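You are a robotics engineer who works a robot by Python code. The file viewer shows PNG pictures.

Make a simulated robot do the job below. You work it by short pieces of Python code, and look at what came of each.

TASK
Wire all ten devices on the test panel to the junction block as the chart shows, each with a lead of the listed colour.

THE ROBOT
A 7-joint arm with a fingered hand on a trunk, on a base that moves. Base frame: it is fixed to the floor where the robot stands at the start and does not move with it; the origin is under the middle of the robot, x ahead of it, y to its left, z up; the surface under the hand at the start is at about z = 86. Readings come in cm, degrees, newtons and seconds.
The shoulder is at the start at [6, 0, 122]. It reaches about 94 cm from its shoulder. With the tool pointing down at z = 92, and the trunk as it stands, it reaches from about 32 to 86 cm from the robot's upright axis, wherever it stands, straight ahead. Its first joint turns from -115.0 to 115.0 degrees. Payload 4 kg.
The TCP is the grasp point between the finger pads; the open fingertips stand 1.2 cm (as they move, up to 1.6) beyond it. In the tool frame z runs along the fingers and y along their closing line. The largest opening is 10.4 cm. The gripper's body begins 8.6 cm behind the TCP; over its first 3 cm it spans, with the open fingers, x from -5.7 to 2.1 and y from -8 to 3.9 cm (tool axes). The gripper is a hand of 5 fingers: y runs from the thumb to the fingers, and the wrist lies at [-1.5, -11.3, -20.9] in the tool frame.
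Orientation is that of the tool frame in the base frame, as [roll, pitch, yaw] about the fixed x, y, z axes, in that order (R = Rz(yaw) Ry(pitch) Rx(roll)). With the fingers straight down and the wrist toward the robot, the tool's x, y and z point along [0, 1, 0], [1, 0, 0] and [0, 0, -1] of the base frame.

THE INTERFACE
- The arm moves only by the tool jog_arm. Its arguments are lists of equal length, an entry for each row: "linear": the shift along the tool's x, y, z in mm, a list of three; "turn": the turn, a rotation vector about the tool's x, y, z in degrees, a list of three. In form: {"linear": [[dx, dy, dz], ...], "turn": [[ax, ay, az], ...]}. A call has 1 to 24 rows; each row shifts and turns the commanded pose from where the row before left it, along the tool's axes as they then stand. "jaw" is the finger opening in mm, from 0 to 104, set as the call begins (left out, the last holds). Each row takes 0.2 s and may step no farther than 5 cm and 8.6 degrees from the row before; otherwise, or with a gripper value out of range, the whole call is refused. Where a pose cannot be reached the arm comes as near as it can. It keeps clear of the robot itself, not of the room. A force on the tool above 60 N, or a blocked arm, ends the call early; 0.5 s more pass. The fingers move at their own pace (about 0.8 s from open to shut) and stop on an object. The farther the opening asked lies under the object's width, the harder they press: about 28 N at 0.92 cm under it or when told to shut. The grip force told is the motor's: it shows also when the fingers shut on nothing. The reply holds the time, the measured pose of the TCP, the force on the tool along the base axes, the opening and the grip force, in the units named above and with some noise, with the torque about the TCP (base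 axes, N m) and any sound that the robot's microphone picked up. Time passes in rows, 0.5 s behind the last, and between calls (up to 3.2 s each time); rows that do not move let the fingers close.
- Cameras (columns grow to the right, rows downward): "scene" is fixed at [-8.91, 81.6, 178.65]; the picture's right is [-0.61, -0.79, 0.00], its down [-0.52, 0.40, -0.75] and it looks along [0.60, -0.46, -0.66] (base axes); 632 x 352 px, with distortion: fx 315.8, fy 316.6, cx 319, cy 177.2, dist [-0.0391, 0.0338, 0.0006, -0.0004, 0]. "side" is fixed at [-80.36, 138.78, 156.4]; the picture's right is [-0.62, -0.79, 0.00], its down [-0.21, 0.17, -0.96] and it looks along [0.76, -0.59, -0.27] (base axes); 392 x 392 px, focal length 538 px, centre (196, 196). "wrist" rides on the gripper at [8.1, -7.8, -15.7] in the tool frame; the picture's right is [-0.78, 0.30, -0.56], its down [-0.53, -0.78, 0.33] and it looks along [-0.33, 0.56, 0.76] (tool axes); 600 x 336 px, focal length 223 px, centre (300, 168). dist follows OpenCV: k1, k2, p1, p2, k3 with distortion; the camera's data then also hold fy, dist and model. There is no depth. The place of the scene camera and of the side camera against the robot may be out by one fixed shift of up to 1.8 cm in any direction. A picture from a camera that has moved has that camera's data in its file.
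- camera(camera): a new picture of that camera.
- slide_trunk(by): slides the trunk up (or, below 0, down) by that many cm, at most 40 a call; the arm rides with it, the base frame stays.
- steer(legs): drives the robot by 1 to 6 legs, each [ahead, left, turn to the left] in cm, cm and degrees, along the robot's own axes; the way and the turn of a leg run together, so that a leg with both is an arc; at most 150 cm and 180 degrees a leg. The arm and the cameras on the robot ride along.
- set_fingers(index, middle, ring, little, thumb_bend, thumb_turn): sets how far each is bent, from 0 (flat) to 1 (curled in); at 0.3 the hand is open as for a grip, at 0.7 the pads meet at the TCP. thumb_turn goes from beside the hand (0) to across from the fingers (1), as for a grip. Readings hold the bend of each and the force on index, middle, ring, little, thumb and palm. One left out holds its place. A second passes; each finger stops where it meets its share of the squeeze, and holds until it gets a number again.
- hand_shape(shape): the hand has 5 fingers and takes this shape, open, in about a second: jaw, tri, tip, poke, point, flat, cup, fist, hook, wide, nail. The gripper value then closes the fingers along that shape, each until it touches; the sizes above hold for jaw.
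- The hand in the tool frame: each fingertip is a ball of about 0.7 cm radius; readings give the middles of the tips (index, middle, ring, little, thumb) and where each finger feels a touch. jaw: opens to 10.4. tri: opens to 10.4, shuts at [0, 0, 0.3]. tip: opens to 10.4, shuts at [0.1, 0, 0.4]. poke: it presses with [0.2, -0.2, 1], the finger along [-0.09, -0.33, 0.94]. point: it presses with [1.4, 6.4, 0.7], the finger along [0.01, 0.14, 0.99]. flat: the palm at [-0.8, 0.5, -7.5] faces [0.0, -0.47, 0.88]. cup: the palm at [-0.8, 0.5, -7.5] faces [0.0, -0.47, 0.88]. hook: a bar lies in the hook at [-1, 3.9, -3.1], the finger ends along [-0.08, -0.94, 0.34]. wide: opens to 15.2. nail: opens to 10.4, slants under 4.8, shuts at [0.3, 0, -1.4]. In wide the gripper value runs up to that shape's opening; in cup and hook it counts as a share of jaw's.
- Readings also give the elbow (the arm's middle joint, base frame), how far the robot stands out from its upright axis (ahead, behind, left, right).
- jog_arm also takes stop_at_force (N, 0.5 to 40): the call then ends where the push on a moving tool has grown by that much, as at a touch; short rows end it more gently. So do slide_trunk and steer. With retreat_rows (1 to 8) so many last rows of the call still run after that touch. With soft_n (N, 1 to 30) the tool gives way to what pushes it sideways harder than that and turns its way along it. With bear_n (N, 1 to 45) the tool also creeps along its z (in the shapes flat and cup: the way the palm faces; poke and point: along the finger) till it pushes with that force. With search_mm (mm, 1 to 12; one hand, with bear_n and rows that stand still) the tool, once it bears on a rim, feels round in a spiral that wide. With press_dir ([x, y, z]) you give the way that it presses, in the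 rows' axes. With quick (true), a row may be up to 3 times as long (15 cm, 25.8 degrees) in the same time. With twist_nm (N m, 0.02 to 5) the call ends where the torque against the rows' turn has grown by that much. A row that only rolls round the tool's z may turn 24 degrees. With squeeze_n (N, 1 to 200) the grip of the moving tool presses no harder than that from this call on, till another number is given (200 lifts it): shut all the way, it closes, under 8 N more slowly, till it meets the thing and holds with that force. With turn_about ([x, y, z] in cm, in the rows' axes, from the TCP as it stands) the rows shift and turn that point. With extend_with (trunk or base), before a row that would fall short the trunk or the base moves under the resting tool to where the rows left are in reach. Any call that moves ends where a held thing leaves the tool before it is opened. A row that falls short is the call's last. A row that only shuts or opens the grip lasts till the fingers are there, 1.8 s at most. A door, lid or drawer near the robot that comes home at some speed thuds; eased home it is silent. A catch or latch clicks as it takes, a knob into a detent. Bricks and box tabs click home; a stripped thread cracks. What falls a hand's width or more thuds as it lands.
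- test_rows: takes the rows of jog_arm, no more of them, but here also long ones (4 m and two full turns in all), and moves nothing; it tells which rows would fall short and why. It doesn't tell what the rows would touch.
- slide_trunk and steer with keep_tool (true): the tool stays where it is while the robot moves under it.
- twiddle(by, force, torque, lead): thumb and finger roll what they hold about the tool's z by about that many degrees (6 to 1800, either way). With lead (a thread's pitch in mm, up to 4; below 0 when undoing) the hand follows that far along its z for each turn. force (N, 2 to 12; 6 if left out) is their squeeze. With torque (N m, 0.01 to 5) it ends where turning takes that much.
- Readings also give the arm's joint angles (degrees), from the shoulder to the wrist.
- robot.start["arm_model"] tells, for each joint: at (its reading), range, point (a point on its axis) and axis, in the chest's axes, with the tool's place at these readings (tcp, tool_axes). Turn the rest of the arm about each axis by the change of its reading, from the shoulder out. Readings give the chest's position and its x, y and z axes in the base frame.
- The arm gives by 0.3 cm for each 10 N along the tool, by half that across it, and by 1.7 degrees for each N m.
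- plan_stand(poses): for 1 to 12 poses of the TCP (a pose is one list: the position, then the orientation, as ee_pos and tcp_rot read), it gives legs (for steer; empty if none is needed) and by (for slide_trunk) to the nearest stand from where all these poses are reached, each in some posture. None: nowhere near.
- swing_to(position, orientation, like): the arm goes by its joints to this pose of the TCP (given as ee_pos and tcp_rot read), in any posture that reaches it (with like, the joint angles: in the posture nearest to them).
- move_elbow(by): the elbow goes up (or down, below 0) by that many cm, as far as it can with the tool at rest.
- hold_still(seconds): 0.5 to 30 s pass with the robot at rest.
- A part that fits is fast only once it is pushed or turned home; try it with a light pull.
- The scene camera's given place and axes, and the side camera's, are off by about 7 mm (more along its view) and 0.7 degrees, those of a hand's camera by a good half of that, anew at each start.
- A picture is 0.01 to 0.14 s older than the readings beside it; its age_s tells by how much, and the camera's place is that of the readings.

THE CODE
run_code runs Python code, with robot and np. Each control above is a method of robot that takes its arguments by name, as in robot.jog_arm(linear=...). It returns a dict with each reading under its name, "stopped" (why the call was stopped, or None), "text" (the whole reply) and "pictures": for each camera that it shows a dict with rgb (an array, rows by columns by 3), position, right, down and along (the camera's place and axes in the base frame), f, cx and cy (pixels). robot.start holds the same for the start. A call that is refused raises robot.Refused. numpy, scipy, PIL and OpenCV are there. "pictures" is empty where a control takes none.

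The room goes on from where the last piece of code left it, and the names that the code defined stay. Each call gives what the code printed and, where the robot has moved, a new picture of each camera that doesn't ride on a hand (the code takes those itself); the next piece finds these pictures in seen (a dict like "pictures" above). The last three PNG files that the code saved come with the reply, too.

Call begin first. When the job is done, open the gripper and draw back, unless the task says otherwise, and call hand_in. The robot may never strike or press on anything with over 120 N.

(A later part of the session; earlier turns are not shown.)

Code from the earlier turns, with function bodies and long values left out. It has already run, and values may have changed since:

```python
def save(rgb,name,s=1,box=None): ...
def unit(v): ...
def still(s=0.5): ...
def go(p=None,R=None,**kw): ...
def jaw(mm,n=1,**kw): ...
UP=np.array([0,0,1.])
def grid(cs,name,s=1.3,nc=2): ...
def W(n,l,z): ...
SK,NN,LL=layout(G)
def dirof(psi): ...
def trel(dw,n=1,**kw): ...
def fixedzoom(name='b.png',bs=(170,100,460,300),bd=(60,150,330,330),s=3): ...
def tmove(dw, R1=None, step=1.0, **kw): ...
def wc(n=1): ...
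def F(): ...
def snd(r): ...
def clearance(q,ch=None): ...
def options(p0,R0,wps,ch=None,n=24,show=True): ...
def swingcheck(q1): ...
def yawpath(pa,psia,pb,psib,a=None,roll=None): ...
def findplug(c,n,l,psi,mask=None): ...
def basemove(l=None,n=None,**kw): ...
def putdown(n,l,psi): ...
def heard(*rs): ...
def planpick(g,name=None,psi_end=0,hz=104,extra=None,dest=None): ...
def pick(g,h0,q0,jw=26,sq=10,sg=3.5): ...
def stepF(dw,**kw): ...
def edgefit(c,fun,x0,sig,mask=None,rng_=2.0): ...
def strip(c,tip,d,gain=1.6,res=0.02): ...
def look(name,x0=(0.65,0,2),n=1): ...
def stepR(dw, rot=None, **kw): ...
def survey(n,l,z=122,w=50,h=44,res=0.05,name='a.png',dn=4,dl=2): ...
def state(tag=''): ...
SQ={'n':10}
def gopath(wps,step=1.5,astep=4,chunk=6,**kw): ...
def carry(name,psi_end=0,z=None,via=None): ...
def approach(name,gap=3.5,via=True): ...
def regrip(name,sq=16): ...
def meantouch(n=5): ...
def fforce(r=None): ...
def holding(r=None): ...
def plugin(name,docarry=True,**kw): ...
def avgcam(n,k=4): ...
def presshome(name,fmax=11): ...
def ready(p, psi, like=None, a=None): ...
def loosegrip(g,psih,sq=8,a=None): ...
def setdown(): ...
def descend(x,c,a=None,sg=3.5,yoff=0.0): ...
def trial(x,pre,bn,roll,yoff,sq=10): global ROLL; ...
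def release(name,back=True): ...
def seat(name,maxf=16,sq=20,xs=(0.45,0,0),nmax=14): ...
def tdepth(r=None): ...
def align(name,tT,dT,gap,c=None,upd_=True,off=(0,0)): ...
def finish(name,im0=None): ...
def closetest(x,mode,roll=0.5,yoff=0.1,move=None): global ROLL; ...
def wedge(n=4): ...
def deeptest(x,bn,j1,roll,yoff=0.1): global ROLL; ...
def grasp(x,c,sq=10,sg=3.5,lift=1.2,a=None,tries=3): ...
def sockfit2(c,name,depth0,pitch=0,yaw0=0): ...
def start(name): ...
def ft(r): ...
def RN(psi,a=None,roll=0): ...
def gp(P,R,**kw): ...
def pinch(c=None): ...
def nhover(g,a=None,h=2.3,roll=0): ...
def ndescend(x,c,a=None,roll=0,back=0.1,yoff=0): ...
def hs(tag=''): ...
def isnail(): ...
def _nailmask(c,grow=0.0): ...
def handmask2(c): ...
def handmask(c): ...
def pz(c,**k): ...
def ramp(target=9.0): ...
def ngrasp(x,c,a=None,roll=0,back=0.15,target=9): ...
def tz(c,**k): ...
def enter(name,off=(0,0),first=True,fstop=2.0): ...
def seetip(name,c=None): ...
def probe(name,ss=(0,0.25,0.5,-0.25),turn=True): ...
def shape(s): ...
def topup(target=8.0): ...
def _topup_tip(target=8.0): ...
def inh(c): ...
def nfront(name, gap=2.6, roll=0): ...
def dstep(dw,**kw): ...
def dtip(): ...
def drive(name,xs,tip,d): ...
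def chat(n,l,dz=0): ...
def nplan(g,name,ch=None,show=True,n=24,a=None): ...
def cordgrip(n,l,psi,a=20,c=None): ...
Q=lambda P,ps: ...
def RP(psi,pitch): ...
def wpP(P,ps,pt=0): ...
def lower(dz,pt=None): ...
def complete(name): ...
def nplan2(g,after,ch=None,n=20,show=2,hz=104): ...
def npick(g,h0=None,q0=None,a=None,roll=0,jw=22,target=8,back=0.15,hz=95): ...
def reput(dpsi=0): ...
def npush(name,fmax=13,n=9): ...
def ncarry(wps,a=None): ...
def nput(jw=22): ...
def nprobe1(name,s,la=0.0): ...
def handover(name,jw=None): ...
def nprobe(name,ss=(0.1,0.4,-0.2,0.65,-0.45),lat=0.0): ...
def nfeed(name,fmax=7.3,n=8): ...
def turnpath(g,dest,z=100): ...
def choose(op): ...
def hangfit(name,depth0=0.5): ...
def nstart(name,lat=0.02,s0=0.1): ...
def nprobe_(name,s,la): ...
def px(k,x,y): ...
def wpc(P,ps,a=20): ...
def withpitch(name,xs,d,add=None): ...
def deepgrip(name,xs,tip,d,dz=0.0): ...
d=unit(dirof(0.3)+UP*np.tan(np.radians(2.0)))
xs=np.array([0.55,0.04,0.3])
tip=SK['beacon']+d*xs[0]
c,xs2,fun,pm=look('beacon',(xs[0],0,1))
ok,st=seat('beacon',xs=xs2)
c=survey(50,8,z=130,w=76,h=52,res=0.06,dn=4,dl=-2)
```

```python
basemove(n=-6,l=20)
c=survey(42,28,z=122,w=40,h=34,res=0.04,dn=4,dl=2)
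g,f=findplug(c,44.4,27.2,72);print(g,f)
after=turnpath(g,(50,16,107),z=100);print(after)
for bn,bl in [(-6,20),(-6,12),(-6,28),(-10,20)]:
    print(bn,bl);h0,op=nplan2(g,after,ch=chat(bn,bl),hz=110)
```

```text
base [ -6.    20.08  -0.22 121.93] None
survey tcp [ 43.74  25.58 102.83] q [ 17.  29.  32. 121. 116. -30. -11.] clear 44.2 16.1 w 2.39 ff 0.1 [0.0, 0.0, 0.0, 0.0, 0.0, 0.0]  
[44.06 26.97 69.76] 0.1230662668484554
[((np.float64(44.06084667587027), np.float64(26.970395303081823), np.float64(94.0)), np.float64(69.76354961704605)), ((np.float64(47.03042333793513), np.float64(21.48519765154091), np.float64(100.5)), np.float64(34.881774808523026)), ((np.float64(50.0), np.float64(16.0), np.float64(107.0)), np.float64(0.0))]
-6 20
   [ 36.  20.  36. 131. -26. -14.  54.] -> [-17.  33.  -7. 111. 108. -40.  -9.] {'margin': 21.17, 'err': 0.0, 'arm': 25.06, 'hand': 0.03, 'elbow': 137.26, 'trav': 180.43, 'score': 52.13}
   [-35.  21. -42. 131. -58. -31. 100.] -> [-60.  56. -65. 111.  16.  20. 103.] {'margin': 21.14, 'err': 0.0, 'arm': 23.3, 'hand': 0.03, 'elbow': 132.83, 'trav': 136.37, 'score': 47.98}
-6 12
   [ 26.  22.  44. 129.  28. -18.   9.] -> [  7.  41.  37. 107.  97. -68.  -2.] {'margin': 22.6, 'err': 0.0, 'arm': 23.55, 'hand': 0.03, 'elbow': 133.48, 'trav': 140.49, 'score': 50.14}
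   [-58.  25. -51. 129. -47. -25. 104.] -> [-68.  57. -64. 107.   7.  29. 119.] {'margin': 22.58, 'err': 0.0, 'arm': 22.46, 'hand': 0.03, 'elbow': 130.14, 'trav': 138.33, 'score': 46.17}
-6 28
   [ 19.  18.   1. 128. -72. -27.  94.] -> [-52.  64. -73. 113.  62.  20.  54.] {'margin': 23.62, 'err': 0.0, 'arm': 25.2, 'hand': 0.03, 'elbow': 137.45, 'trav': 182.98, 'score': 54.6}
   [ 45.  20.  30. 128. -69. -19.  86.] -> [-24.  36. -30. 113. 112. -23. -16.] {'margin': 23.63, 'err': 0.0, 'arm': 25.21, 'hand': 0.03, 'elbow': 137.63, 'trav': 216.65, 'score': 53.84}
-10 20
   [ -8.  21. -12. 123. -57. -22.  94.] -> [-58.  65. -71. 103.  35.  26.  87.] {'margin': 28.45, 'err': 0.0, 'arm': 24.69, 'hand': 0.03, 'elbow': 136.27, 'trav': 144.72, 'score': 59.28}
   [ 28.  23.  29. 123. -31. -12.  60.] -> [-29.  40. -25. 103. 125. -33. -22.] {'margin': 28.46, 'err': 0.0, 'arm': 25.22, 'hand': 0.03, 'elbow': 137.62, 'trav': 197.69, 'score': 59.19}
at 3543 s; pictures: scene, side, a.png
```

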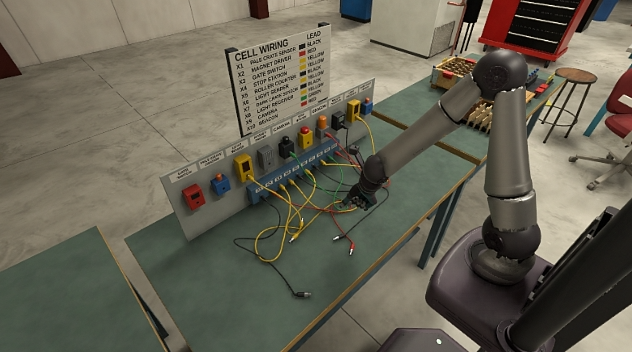

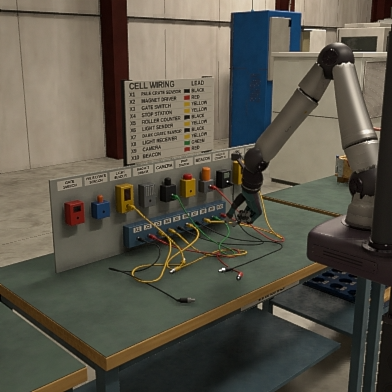

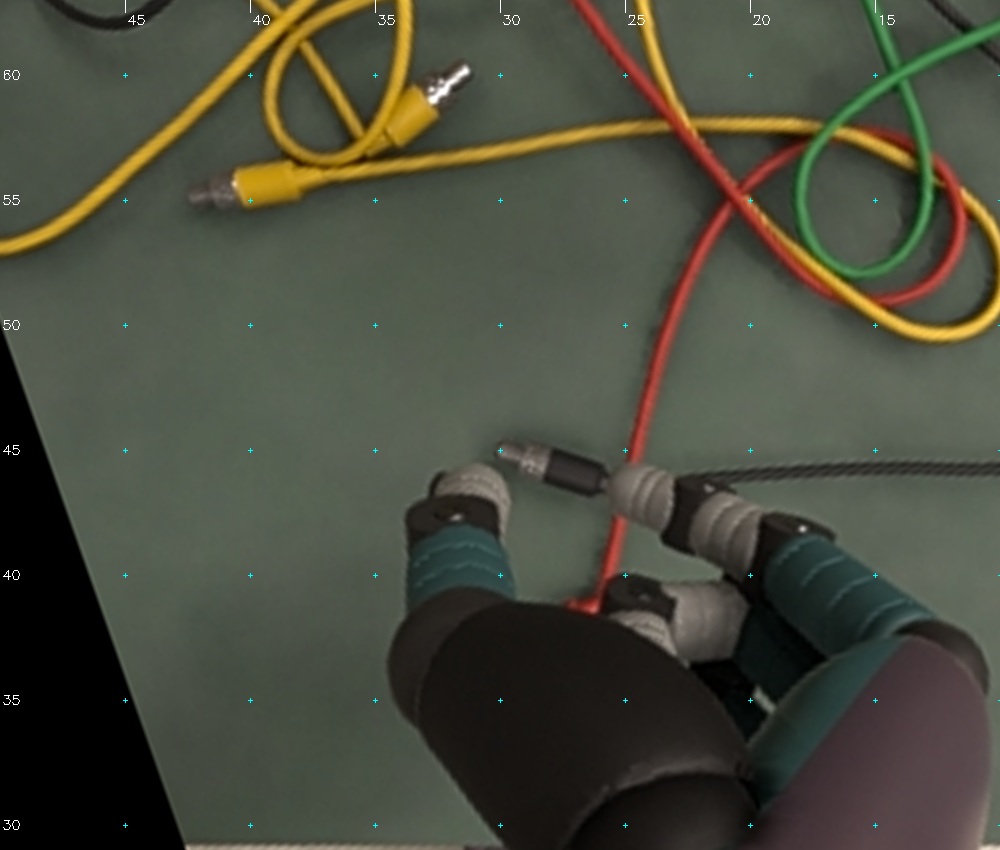

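```python
tmove(UP*10,step=2);basemove(n=-6,l=12)
h0,op=nplan2(g,after,hz=110,show=4);o=choose(op);print(o['q0'].round(0),swingcheck(o['q0']))
ok=npick(g,h0,o['q0'],a=27,jw=21,back=0.1);print(ok);state()
```

```text
base [ -5.99  11.92  -0.23 121.94] None
   [  7.  18.  22. 129.   7. -15.  35.] -> [-19.  35.   4. 107. 112. -52.  -7.] {'margin': 22.61, 'err': 0.0, 'arm': 24.97, 'hand': 0.03, 'elbow': 137.03, 'trav': 162.03, 'score': 53.89}
   [ 32.  25.  51. 129.  36. -20.  -1.] -> [ 14.  45.  47. 107.  92. -75.  -2.] {'margin': 22.62, 'err': 0.0, 'arm': 22.81, 'hand': 0.03, 'elbow': 131.64, 'trav': 133.12, 'score': 48.12}
   [-54.  23. -46. 129. -43. -23.  99.] -> [-69.  59. -66. 107.  13.  30. 114.] {'margin': 22.59, 'err': 0.0, 'arm': 22.89, 'hand': 0.03, 'elbow': 131.35, 'trav': 138.03, 'score': 47.67}
   [-23.  17. -11. 129. -20. -17.  68.] -> [-75.  80. -85. 107.  55.  42.  83.] {'margin': 22.6, 'err': 0.0, 'arm': 24.94, 'hand': 0.03, 'elbow': 127.85, 'trav': 166.74, 'score': 42.66}
[  7.  18.  22. 129.   7. -15.  35.] (np.float64(46.912016915661866), np.float64(24.103138475248773), np.float64(110.00144539701625), np.float64(49.946854135160834))
over tcp [43.69 25.9  93.68] q [ -4.  47.  12. 126.  12. -38.  26.] clear 33.8 8.6 w 2.17 ff 0.0 [0.0, 0.0, 0.0, 0.0, 0.0, 0.1]  
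plug [44.11 26.97 71.06] 0.139
touch [44.   26.8  86.77] stopped in row 8: th [0.1, 0.0, 0.0, 0.0, 1.2, 0.0] [None, None, None, None, [-0.2, -2.06, -0.66]]
  bear z [43.97 26.83 86.78] w 2.1 ff 0.0 [0.0, 0.1, 0.0, 0.0, 2.2, 0.0] touch [None, None, None, None, [-0.25, -2.09, -0.67]] F [ 0.1 -0.   2.3]  
  shut z [44.   26.82 86.73] w 1.01 ff 5.2 [7.5, 0.0, 0.0, 0.0, 5.8, 0.0] touch [[0.22, 0.94, -1.17], None, None, None, [0.25, -0.81, -1.49]] F [0.2 0.2 2.9]  
  lift z [44.05 26.79 87.5 ] w 0.85 ff 8.5 [8.0, 0.0, 0.1, 0.0, 7.9, 0.0] touch [[0.34, 0.73, -1.3], None, None, None, [0.36, -0.79, -1.47]] F [-0.3  0.1 -0.2]  
  in hand [ 3.17 -0.31  0.12] [ 0.89 -0.05  0.45] [ 0.07 -0.15 -2.89] [-0.01 -0.01  0.  ]
True
 tcp [44.25 27.19 86.12] q [ -5.  61.  11. 118.   9. -45.  26.] clear 26.4 1.1 w 0.85 ff 8.5 [8.0, 0.0, 0.1, 0.0, 7.9, 0.0]
at 3571 s; pictures: scene, side, a.png
```

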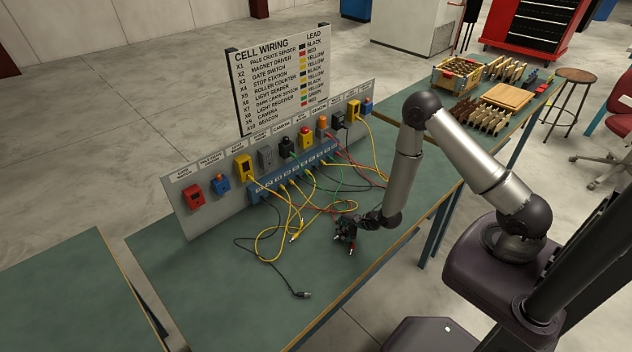

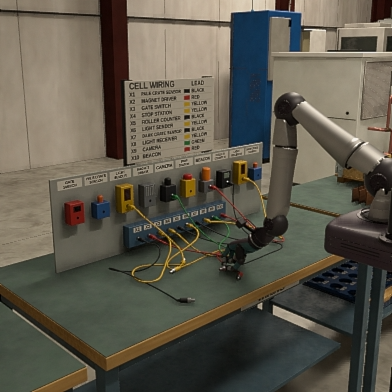

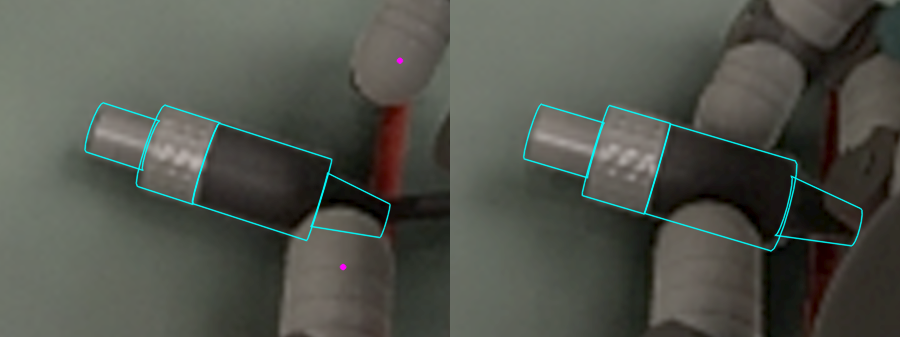

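```python
ok=ncarry([((44,26,95),70),((44,18,102),35),((46,8,107),0)],a=27);state()
if ok: ok=ncarry([((47,-2,108),0)],a=27)
state();c=wc(2);save(c['rgb'],'a.png',1.6);fixedzoom('b.png',bs=(170,60,460,300),bd=(100,150,370,330))
```

```text
carry [43.8 26.2 95. ] w 0.85 7.8 F [-0.4 -1.   0. ] clear [33.7  8.5]
 carry [ 44.2  17.8 102. ] w 0.85 7.9 F [ 0.5  0.1 -0.2] clear [40.5 15.5]
 carry [ 45.9   8.1 107. ] w 0.84 7.7 F [-0.1 -0.5 -0.9] clear [43.8 20.6]
 tcp [ 46.34   8.08 105.65] q [-14.  28.  -2. 117. 109. -44. -10.] clear 43.8 20.6 w 0.84 ff 8.4 [7.7, 0.1, 0.0, 0.0, 7.8, 0.0]  
 carry [ 47.   -2.2 107.9] w 0.86 7.9 F [ 0.8  0.5 -0.4] clear [44.4 21.5]
 tcp [ 47.48  -2.21 106.51] q [ -3.  28.  -8. 117. 101. -32. -15.] clear 44.4 21.5 w 0.86 ff 8.7 [7.9, 0.0, 0.0, 0.1, 7.8, 0.0]
at 3581 s; pictures: scene, side, a.png, b.png
```

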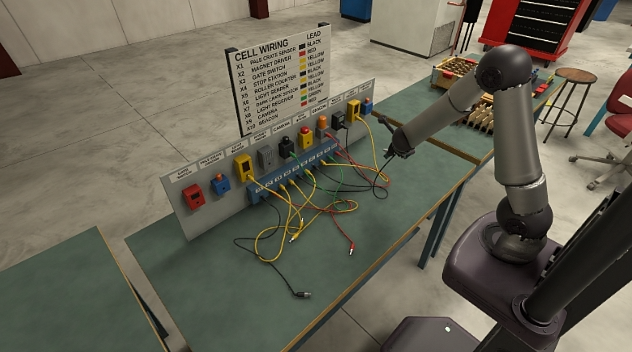

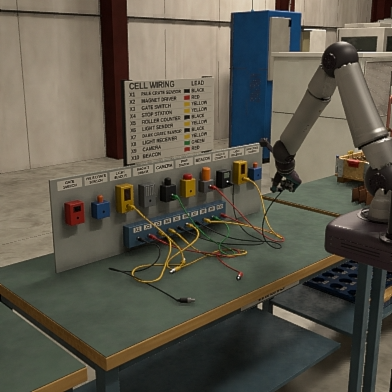

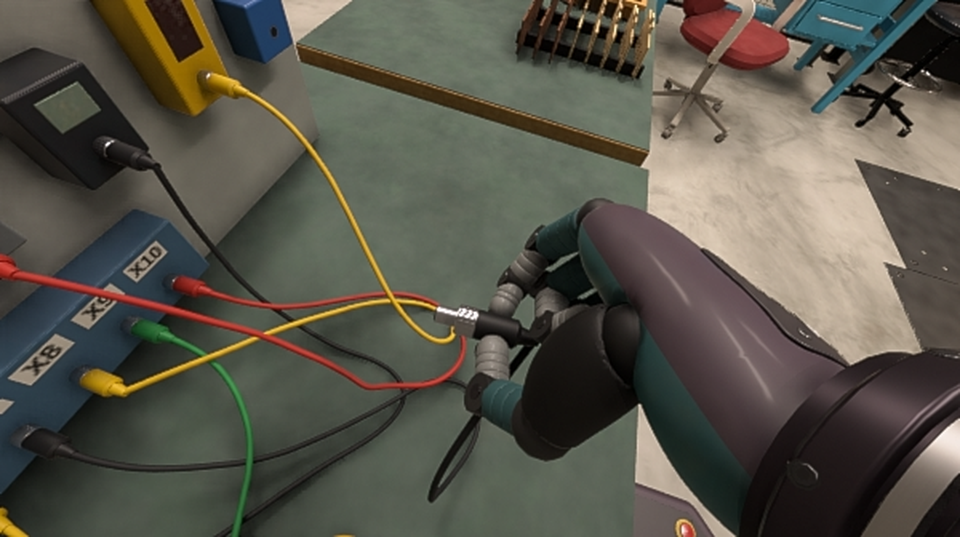

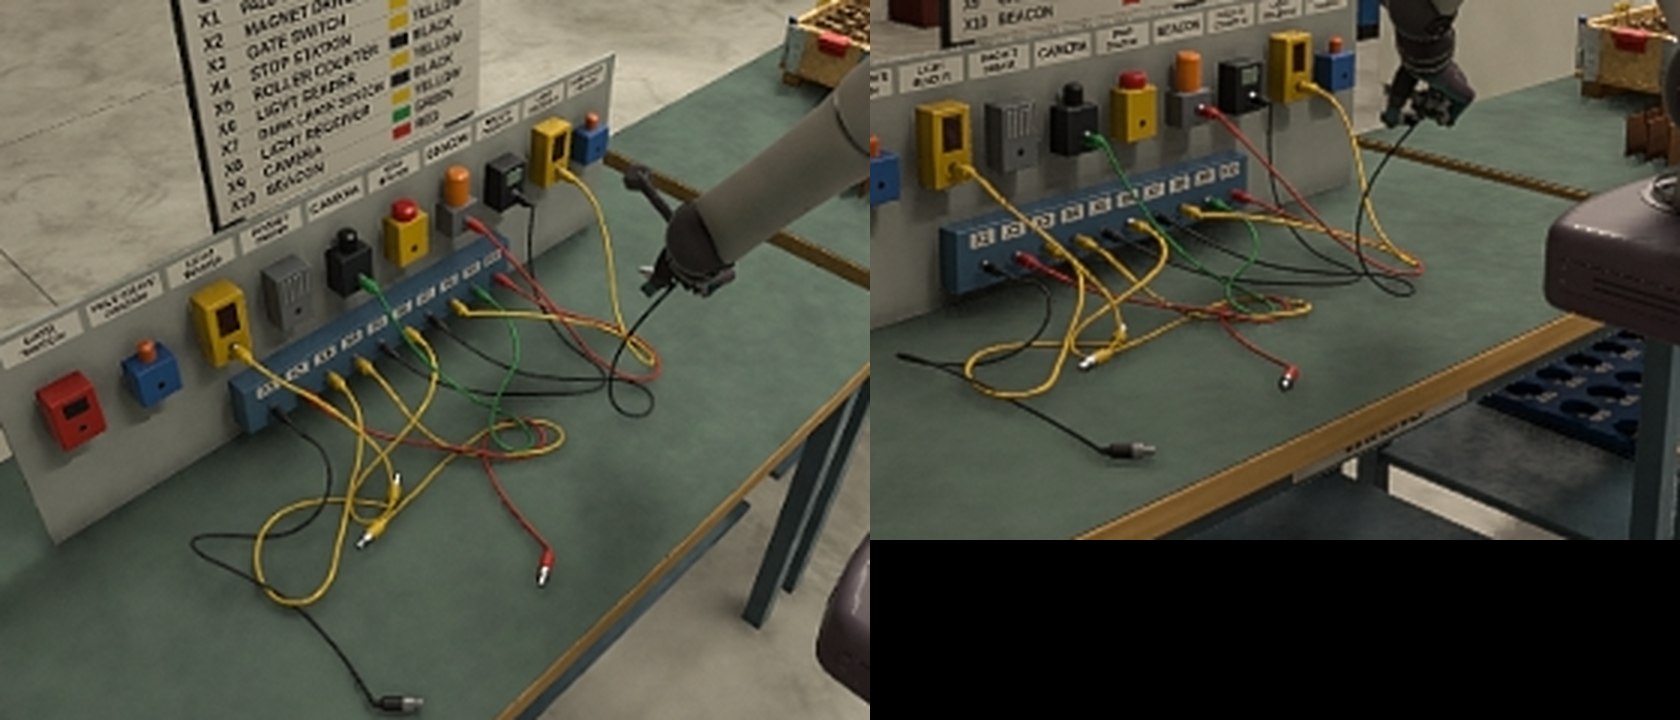

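```python
basemove(l=-4,n=-6);still();hs();state()
basemove(l=-20,n=-3.5,keep_tool=True);still();hs();state()
ok=ncarry([((50,-23,107),0)],a=27)
state();c=wc(2);save(c['rgb'],'a.png',1.6);fixedzoom('b.png',bs=(230,60,480,260),bd=(130,150,370,300))
```

```text
base [ -6.14  -3.7   -0.34 121.8 ] None
 z [ 46.92 -17.9  107.89] w 0.86 ff 8.8 [8.0, 0.0, 0.1, 0.0, 8.0, 0.0] touch [[0.28, 0.72, -1.46], None, None, None, [0.28, -0.83, -1.51]] F [ 0.2  0.1 -0.2]  
 tcp [ 47.38 -17.96 106.52] q [ -3.  28.  -8. 117. 101. -32. -15.] clear 44.2 21.4 w 0.86 ff 8.8 [8.0, 0.0, 0.1, 0.0, 8.0, 0.0]  
base [ -3.47 -20.01  -0.34 121.97] None
 z [ 46.98 -17.84 107.9 ] w 0.86 ff 8.8 [8.0, 0.1, 0.0, 0.0, 8.0, 0.0] touch [[0.33, 0.67, -1.36], None, None, None, [0.27, -0.75, -1.55]] F [-0.3  0.2 -0.2]  
 tcp [ 47.44 -17.9  106.53] q [-19.  28.   4. 117. 113. -51.  -7.] clear 44.4 21.6 w 0.86 ff 8.8 [8.0, 0.1, 0.0, 0.0, 8.0, 0.0]  
 carry [ 49.9 -23.1 107. ] w 0.86 7.5 F [ 0.2 -0.   0.4] clear [43.6 20.7]
 tcp [ 50.41 -23.2  105.67] q [-13.  30.   0. 114. 109. -45. -10.] clear 43.6 20.7 w 0.86 ff 8.3 [7.5, 0.0, 0.0, 0.0, 7.6, 0.0]
at 3589 s; pictures: scene, side, a.png, b.png
```

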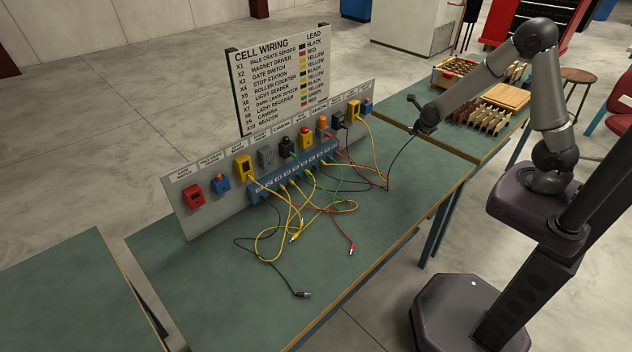

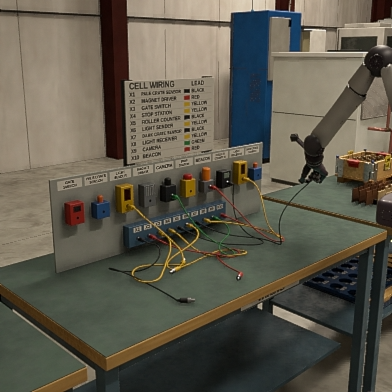

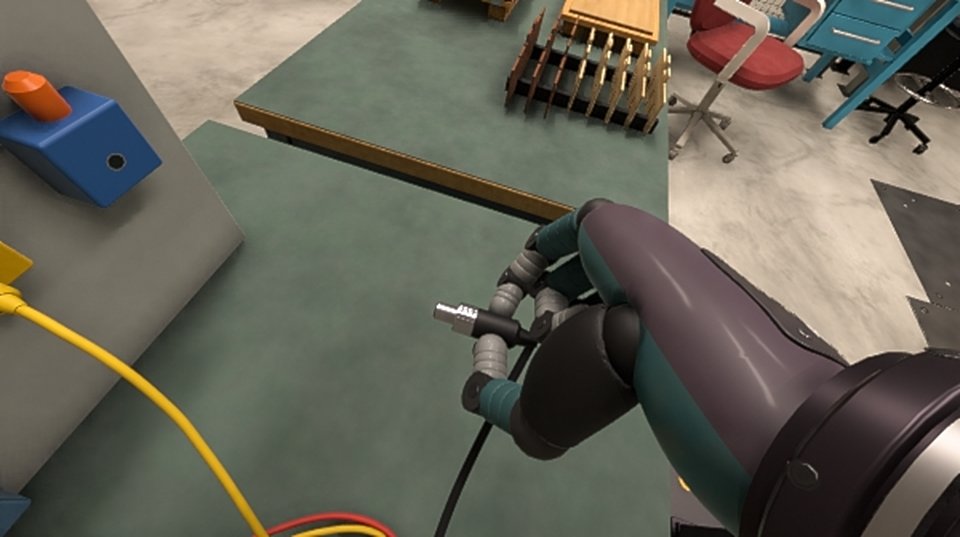

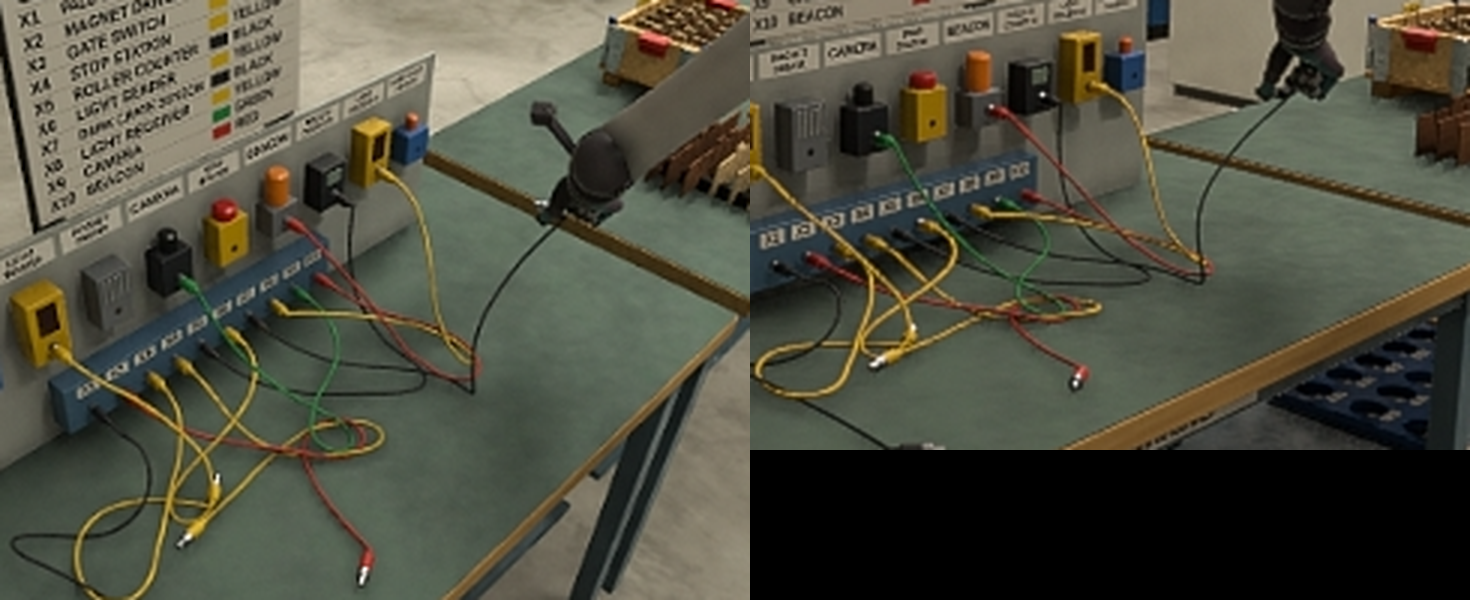

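```python
ok=ncarry([((56,-28,106),0),((63,-29,106),0),((70,-29,106),0)],a=27);still();hs()
state();c=wc(2);save(c['rgb'],'a.png',1.6);fixedzoom('b.png',bs=(230,60,480,260),bd=(130,150,370,300))
```

```text
carry [ 56.1 -27.9 106. ] w 0.86 7.5 F [ 0.6 -0.3  0.2] clear [39.7 19.4]
 carry [ 62.9 -28.9 106. ] w 0.86 7.8 F [-0.   0.9 -0.3] clear [34.4 13.6]
 carry [ 70.  -28.9 106.1] w 0.86 7.7 F [ 0.3  0.2 -0.4] clear [28.5  6.5]
 z [ 69.98 -28.93 106.11] w 0.86 ff 8.3 [7.8, 0.1, 0.0, 0.0, 7.9, 0.1] touch [[0.32, 0.69, -1.39], None, None, None, [0.42, -0.85, -1.56]] F [0.  0.5 0. ]  
 tcp [ 70.44 -28.99 104.74] q [ -0.  54.   4.  71. 119. -49. -39.] clear 28.6 6.5 w 0.86 ff 8.3 [7.8, 0.1, 0.0, 0.0, 7.9, 0.1]
at 3594 s; pictures: scene, side, a.png, b.png
```

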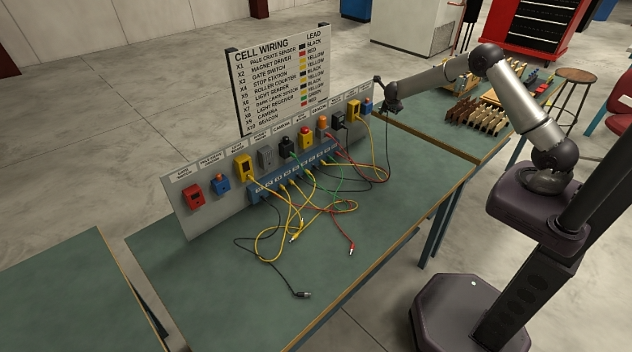

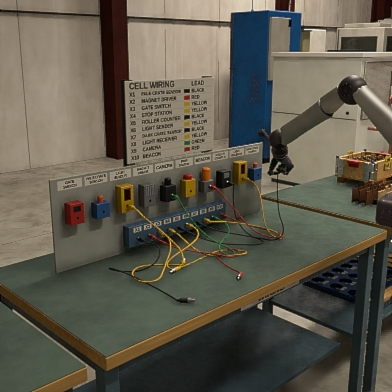

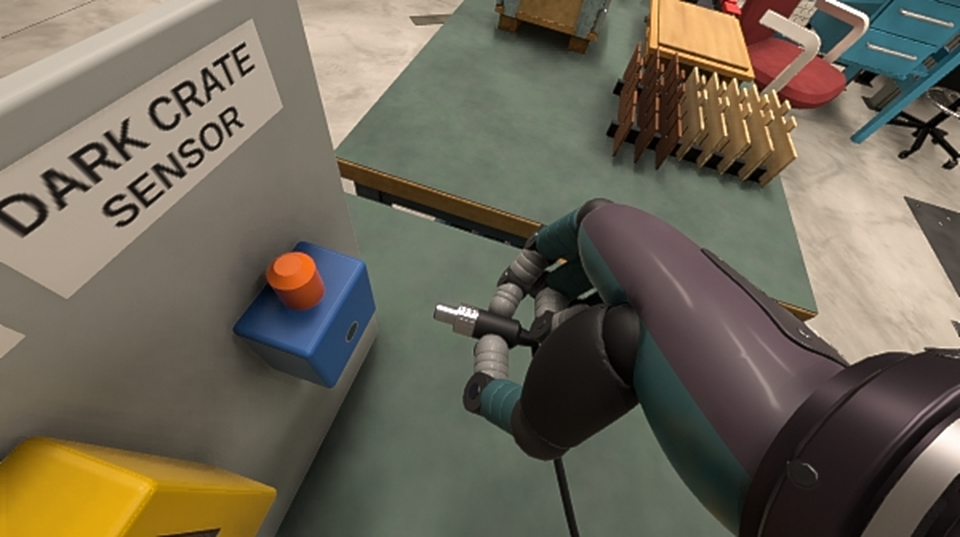

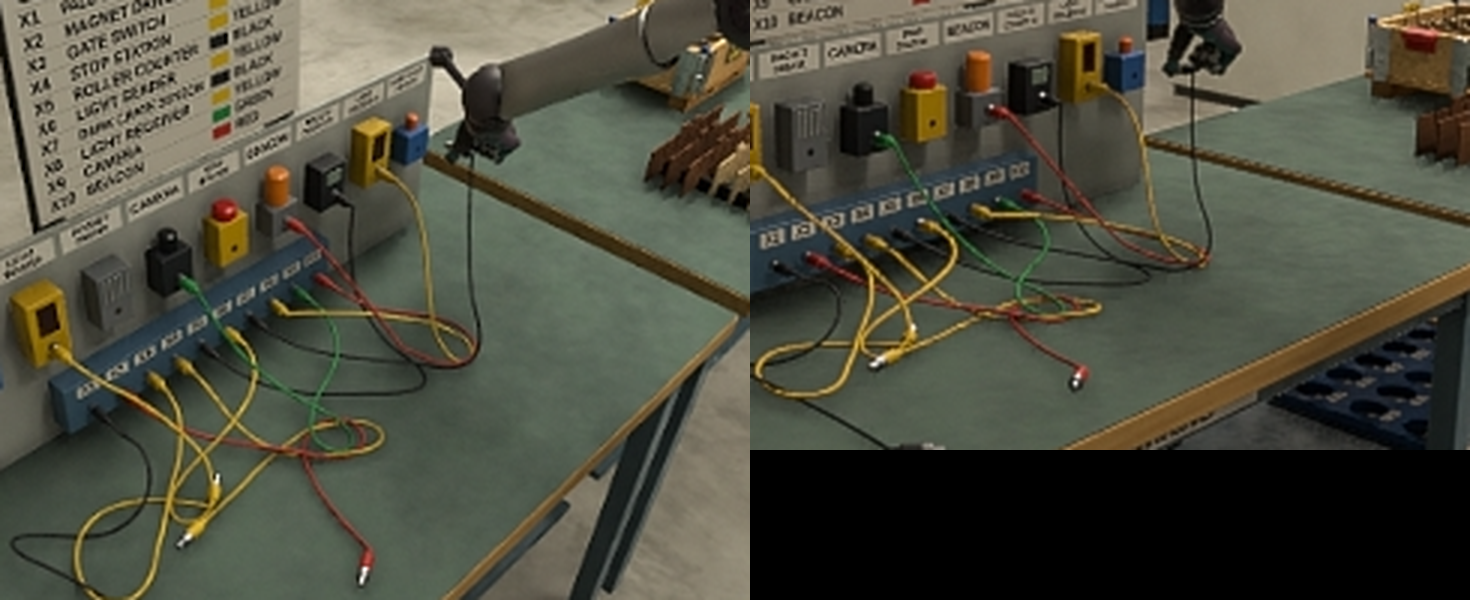

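```python
r=tmove(LL*-5+NN*1.5,step=0.7,stop_at_force=2.0);still();hs('out')
fixedzoom('b.png',bs=(230,60,480,260),bd=(130,150,370,300))
ok=ncarry([((69,-27,105),0)],a=27);still();hs()
if ok: ok=nstart('dark')
state()
```

```text
out z [ 71.47 -33.9  105.92] w 0.86 ff 8.6 [7.9, 0.0, 0.0, 0.0, 8.1, 0.1] touch [[0.31, 0.66, -1.34], None, None, None, [0.32, -0.81, -1.48]] F [-0.   0.5 -0.2]  
 carry [ 69.  -27.2 105.1] w 0.82 7.9 F [-0.4  0.5 -1.2] clear [28.9  7.6]
 z [ 69.04 -27.16 105.07] w 0.82 ff 8.7 [7.9, 0.1, 0.1, 0.0, 8.0, 0.1] touch [[0.27, 0.67, -1.42], None, None, None, [0.19, -0.83, -1.55]] F [-0.1 -0.4 -0. ]  
  front: tip [-3.1   0.14  0.03] yaw 0.9 F [ 0.1  0.2 -0.4] 5.0
 loc [('dark', 0.75)] shift [-0.07  0.03 -0.03] res 0.2
  front: tip [-2.53 -0.01 -0.12] yaw 0.5 F [-0.2 -0.2 -0.4] 4.9
  probe 0.1 steps 7 tip [ 0.51 -0.01 -0.14] across 0.05 yaw 0.8 [[-1.3, 0.2, -0.2], [-2.1, 0.4, -0.3], [-3.6, 0.3, 0.1]] 9.8 0.9
  feed: pinch [-2.7  -0.06 -0.08] tip [ 0.63  0.03 -0.03] yaw 1.2 F [-4.62  0.07 -0.42] 9.9 10.4 0.88 
  feed: pinch [-2.57 -0.05  0.03] tip [0.71 0.05 0.02] yaw 1.9 F [-5.98  0.13 -0.65] 10.1 10.5 0.88 
  feed: pinch [-2.44 -0.04  0.08] tip [0.8  0.03 0.02] yaw 1.2 F [-7.14 -0.3  -0.15] 10.2 10.4 0.88 
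started True
 tcp [ 75.02 -27.12 103.05] q [ -2.  64.   7.  53. 122. -57. -43.] clear 23.3 1.9 w 0.88 ff 9.7 [10.2, 0.1, 0.0, 0.1, 10.4, 0.1]
at 3615 s; pictures: scene, side, b.png, a.png
```

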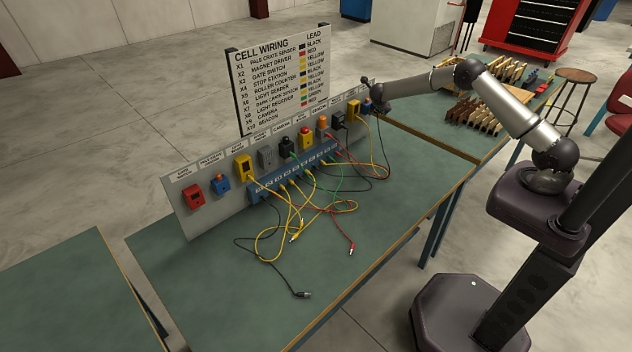

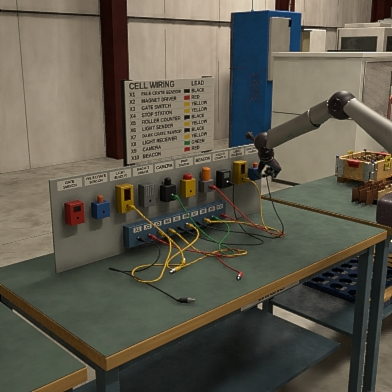

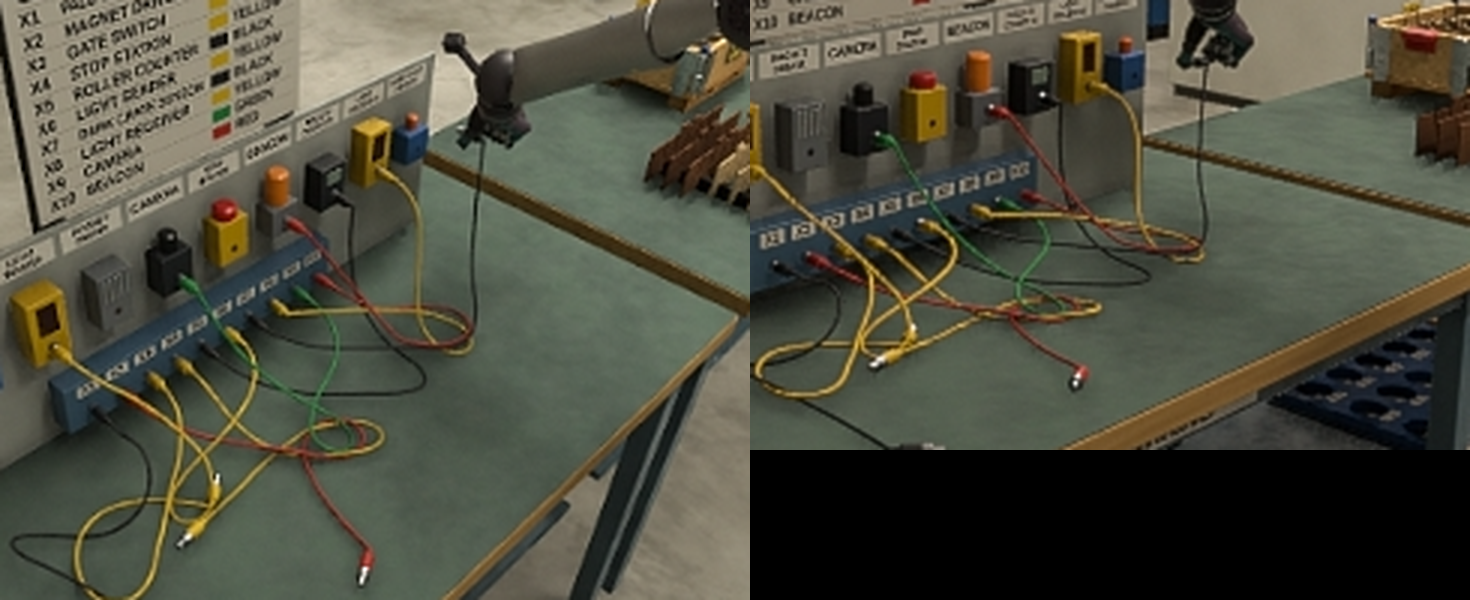

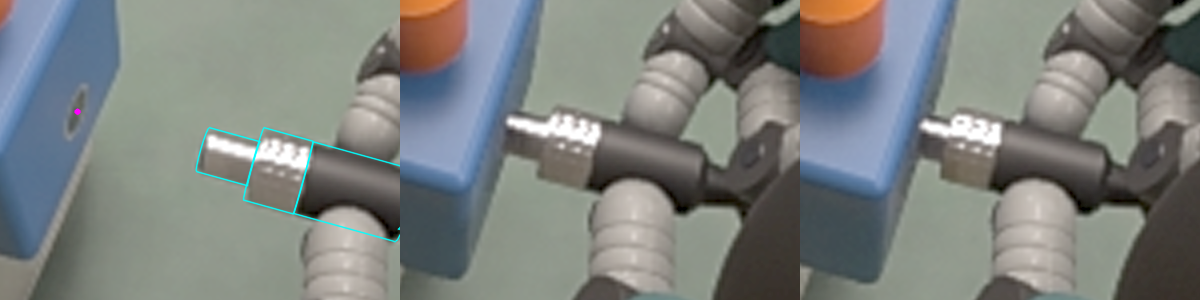

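```python
xs,tip,d,ims=handover('dark');save(np.vstack(ims),'a.png',1.5)
c=wc(2);save(c['rgb'],'b.png',1.6)
```

```text
open [0.0, 0.0, 0.1, 0.0, 0.1, 0.0] 2.07 None 
no sockets
no sockets
   hang: views [ 0.64  0.06 -0.39] [ 0.51  0.03 -0.39] pitch 0.0 yaw -0.4 -> [ 0.64  0.05 -0.77]
at 3628 s; pictures: scene, side, a.png, b.png
```

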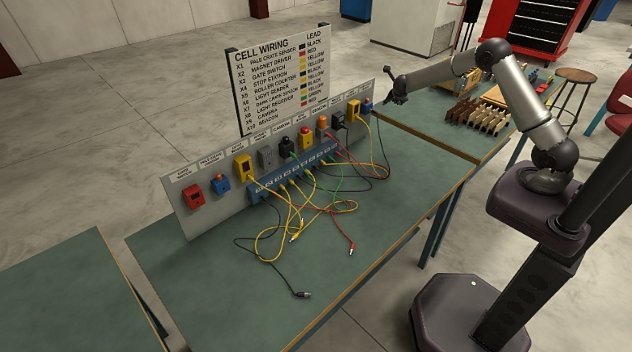

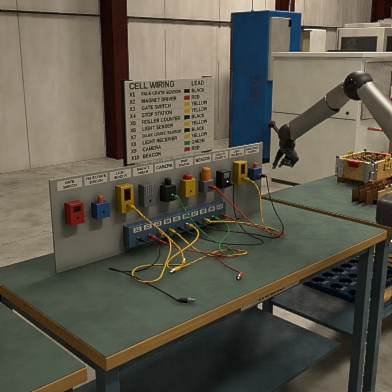

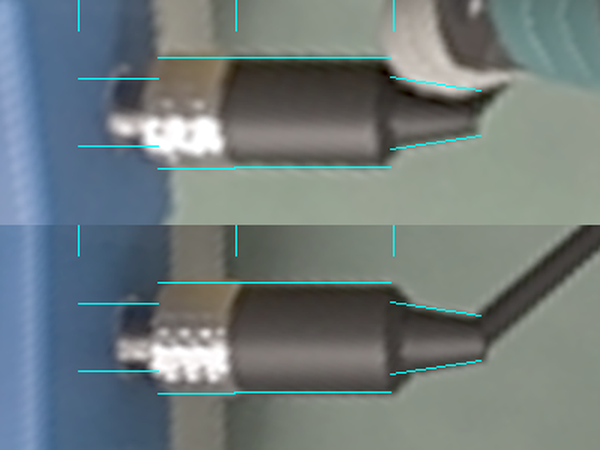

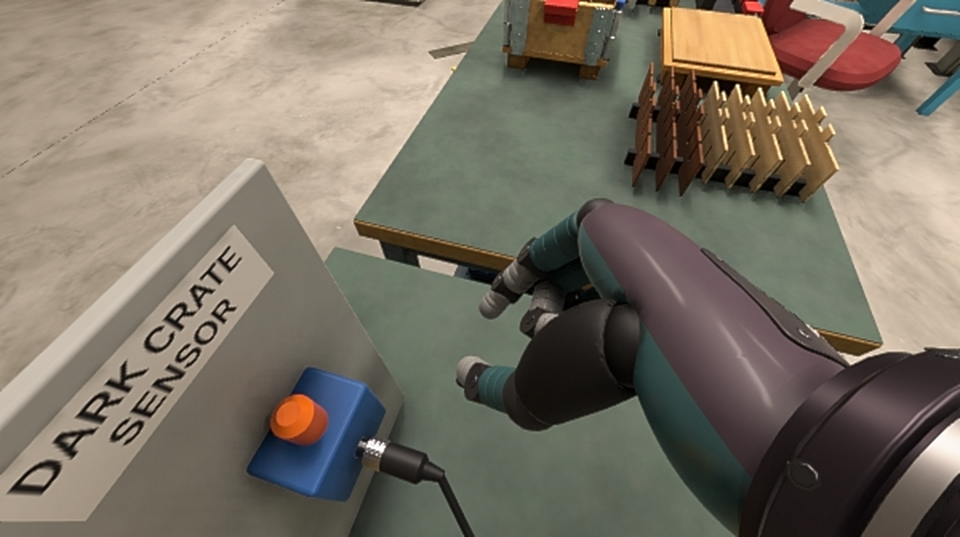

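```python
def finish2(name,xs,pt):
    d=unit(dirof(xs[2])+UP*np.tan(np.radians(pt)));tip=SK[name]+d*xs[0]
    ok=deepgrip(name,xs,tip,d)
    if not ok:
        c=wc(2);save(tz(c,gain=1.6,half=70,s=5),'a.png');return False
    c,xs2,fun,pm=look(name,(xs[0],0,1))
    ok,st=seat(name,xs=xs2)
    if st: grid(st,'b.png',0.75,5)
    if ok: save(release(name),'a.png',1.2)
    print('RESULT',name,ok);state();return ok
finish2('dark',np.array([0.6,0.04,-0.5]),1.2)
```

```text
no sockets
no sockets
   deep grip w 1.37 [4.2, 0.0, 0.1, 0.1, 3.9, 0.1] (array([0.05, 0.07]), array([0.24, 0.07])) [-1.2  -0.03  0.41]
   !! abnormal deep grip
at 3638 s; pictures: scene, side, a.png
```

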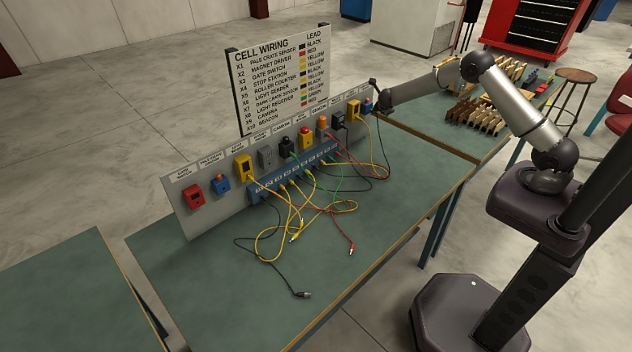

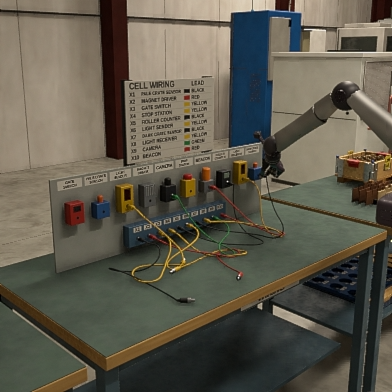

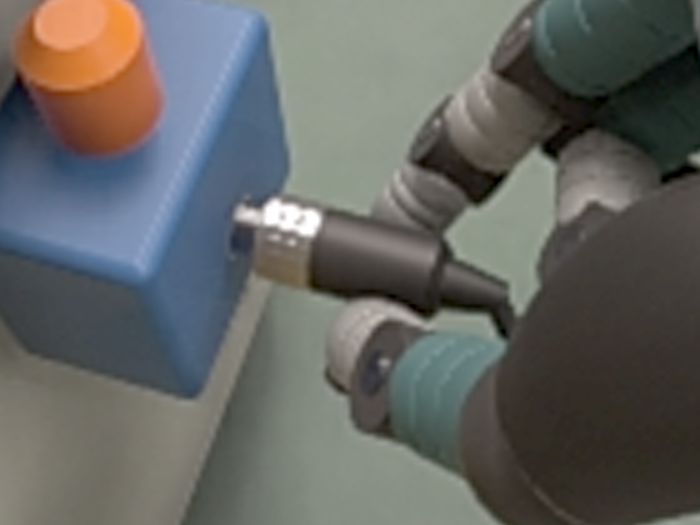

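```python
def regrip2(dz):
    jaw(20,3);trel(UP*dz,1);still();c=wc(1);jaw(17,2);jaw(0,4,squeeze_n=12);SQ['n']=12;r=still();td=tdepth();print('   deep grip w',r['gripper_width'],r['finger forces'],td,F())
    c2=wc(1);save(np.hstack([tz(x,gain=1.6,half=60,s=5) for x in(c,c2)]),'a.png')
    return holding() and fforce()>6.5
print(regrip2(0.25))
```

```text
deep grip w 1.08 [11.0, 0.0, 0.0, 0.0, 10.4, 0.0] (array([0.21, 0.13]), array([0.2 , 0.21])) [-0.49 -0.89 -0.42]
True
at 3645 s; pictures: scene, side, a.png
```

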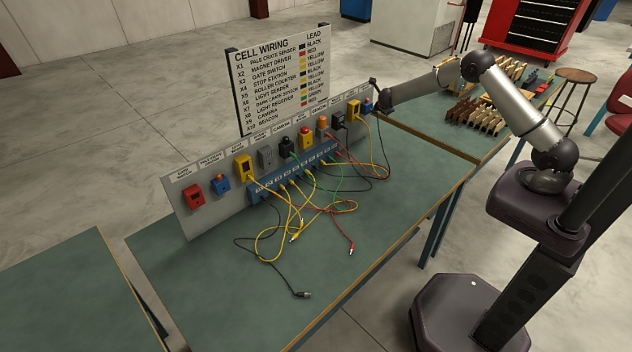

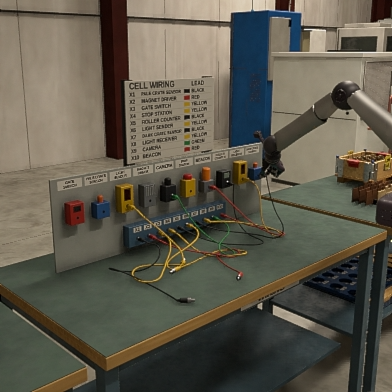

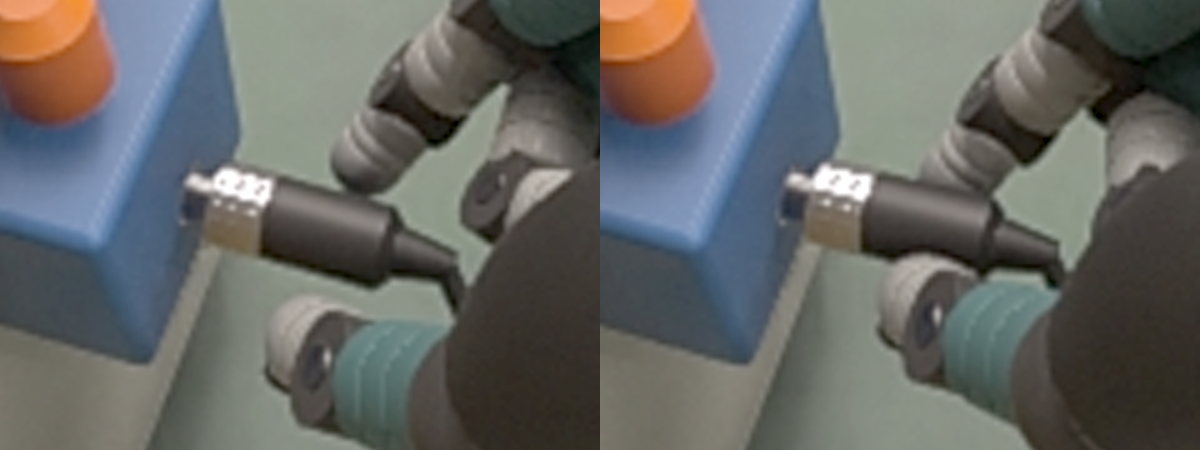

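```python
def finish3(name,x0=0.6):
    c,xs2,fun,pm=look(name,(x0,0,1))
    ok,st=seat(name,xs=xs2)
    if st: grid(st,'b.png',0.75,5)
    if ok: save(release(name),'a.png',1.2)
    print('RESULT',name,ok);state();return ok
finish3('dark')
```

```text
no sockets
no sockets
   seen [0.65 0.05 3.57] pinch [-2.81 -0.03  0.  ] | push 0.0 [-5.38  0.17  0.1 ] 19.9  
no sockets
   seen [ 0.6   0.02 -0.29] pinch [-2.78  0.16 -0.04] | push 0.24 [-8.57 -0.03 -0.82] 20.1  
no sockets
   seen [ 0.79  0.12 -0.8 ] pinch [-2.55  0.25 -0.1 ] | push 0.24 [-13.16   0.42   0.01] 20.0  
no sockets
   seen [0.72 0.08 1.39] pinch [-2.63  0.1  -0.03] | push 0.24 [-15.81  -0.23  -0.43] 20.5  
no sockets
   seen [ 0.83  0.07 -0.29] pinch [-2.42  0.17 -0.02] | push 0.24 [-16.37  -0.77  -0.83] 20.2  
RESULT dark False
 tcp [ 74.63 -26.76 104.42] q [ -5.  61.   3.  60. 116. -54. -27.] clear 25.0 2.5 w 0.99 ff 20.0 [19.4, 0.0, 0.1, 0.0, 17.6, 0.0]
at 3654 s; pictures: scene, side, b.png
```

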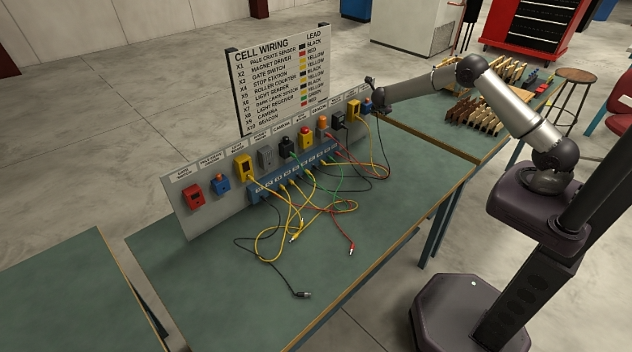

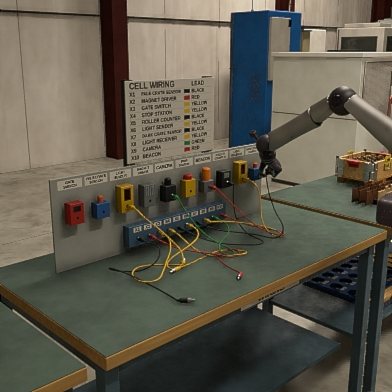

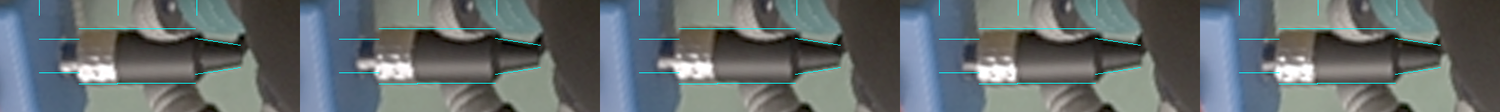

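```python
c,x_,fun,pm=look('dark',(0.8,0,0),2);print(x_,pm,F(),tdepth());im0=tz(c,gain=1.6,half=60,s=5)
r,f_=stepF([0,0,0]);ims=[im0]
for i in range(8):
    m=np.hypot(f_[1],f_[2]+0.4)
    r,f_=stepF(NN*(0.2 if m<1.2 else 0.05)+LL*np.clip(f_[1]*0.08,-.15,.15)+UP*(np.clip((f_[2]+0.3)*0.08,-.15,.15)+0.04));print(f_,heard(r),r['finger forces'][0],r['gripper_width'],tdepth())
    if 'snap' in heard(r) or -f_[0]>20 or not holding(): break
c,x_,fun,pm=look('dark',(0.9,0,0),2);print(x_,pm);save(np.hstack([im0,tz(c,gain=1.6,half=60,s=5)]),'a.png')
```

```text
no sockets
[ 0.7  -0.02  0.9 ] [-2.42  0.08 -0.15] [-6.47 -1.42 -0.26] (array([0.19, 0.15]), array([ 0.12, -0.03]))
[-5.91 -0.6  -0.32]  18.8 0.99 (array([0.24, 0.12]), array([0.22, 0.01]))
[-10.12   0.57   0.02]  18.5 1.0 (array([0.32, 0.17]), array([ 0.2 , -0.11]))
[-13.41  -0.15  -0.13]  18.7 1.0 (array([0.28, 0.16]), array([ 0.16, -0.17]))
[-15.38  -0.27  -1.21]  18.8 0.99 (array([0.28, 0.19]), array([ 0.25, -0.08]))
[-15.54   0.4   -1.55] snap 18.8 1.0 (array([0.23, 0.22]), array([ 0.23, -0.12]))
no sockets
[1.2  0.07 4.24] [-1.87  0.04 -0.05]
at 3660 s; pictures: scene, side, a.png
```

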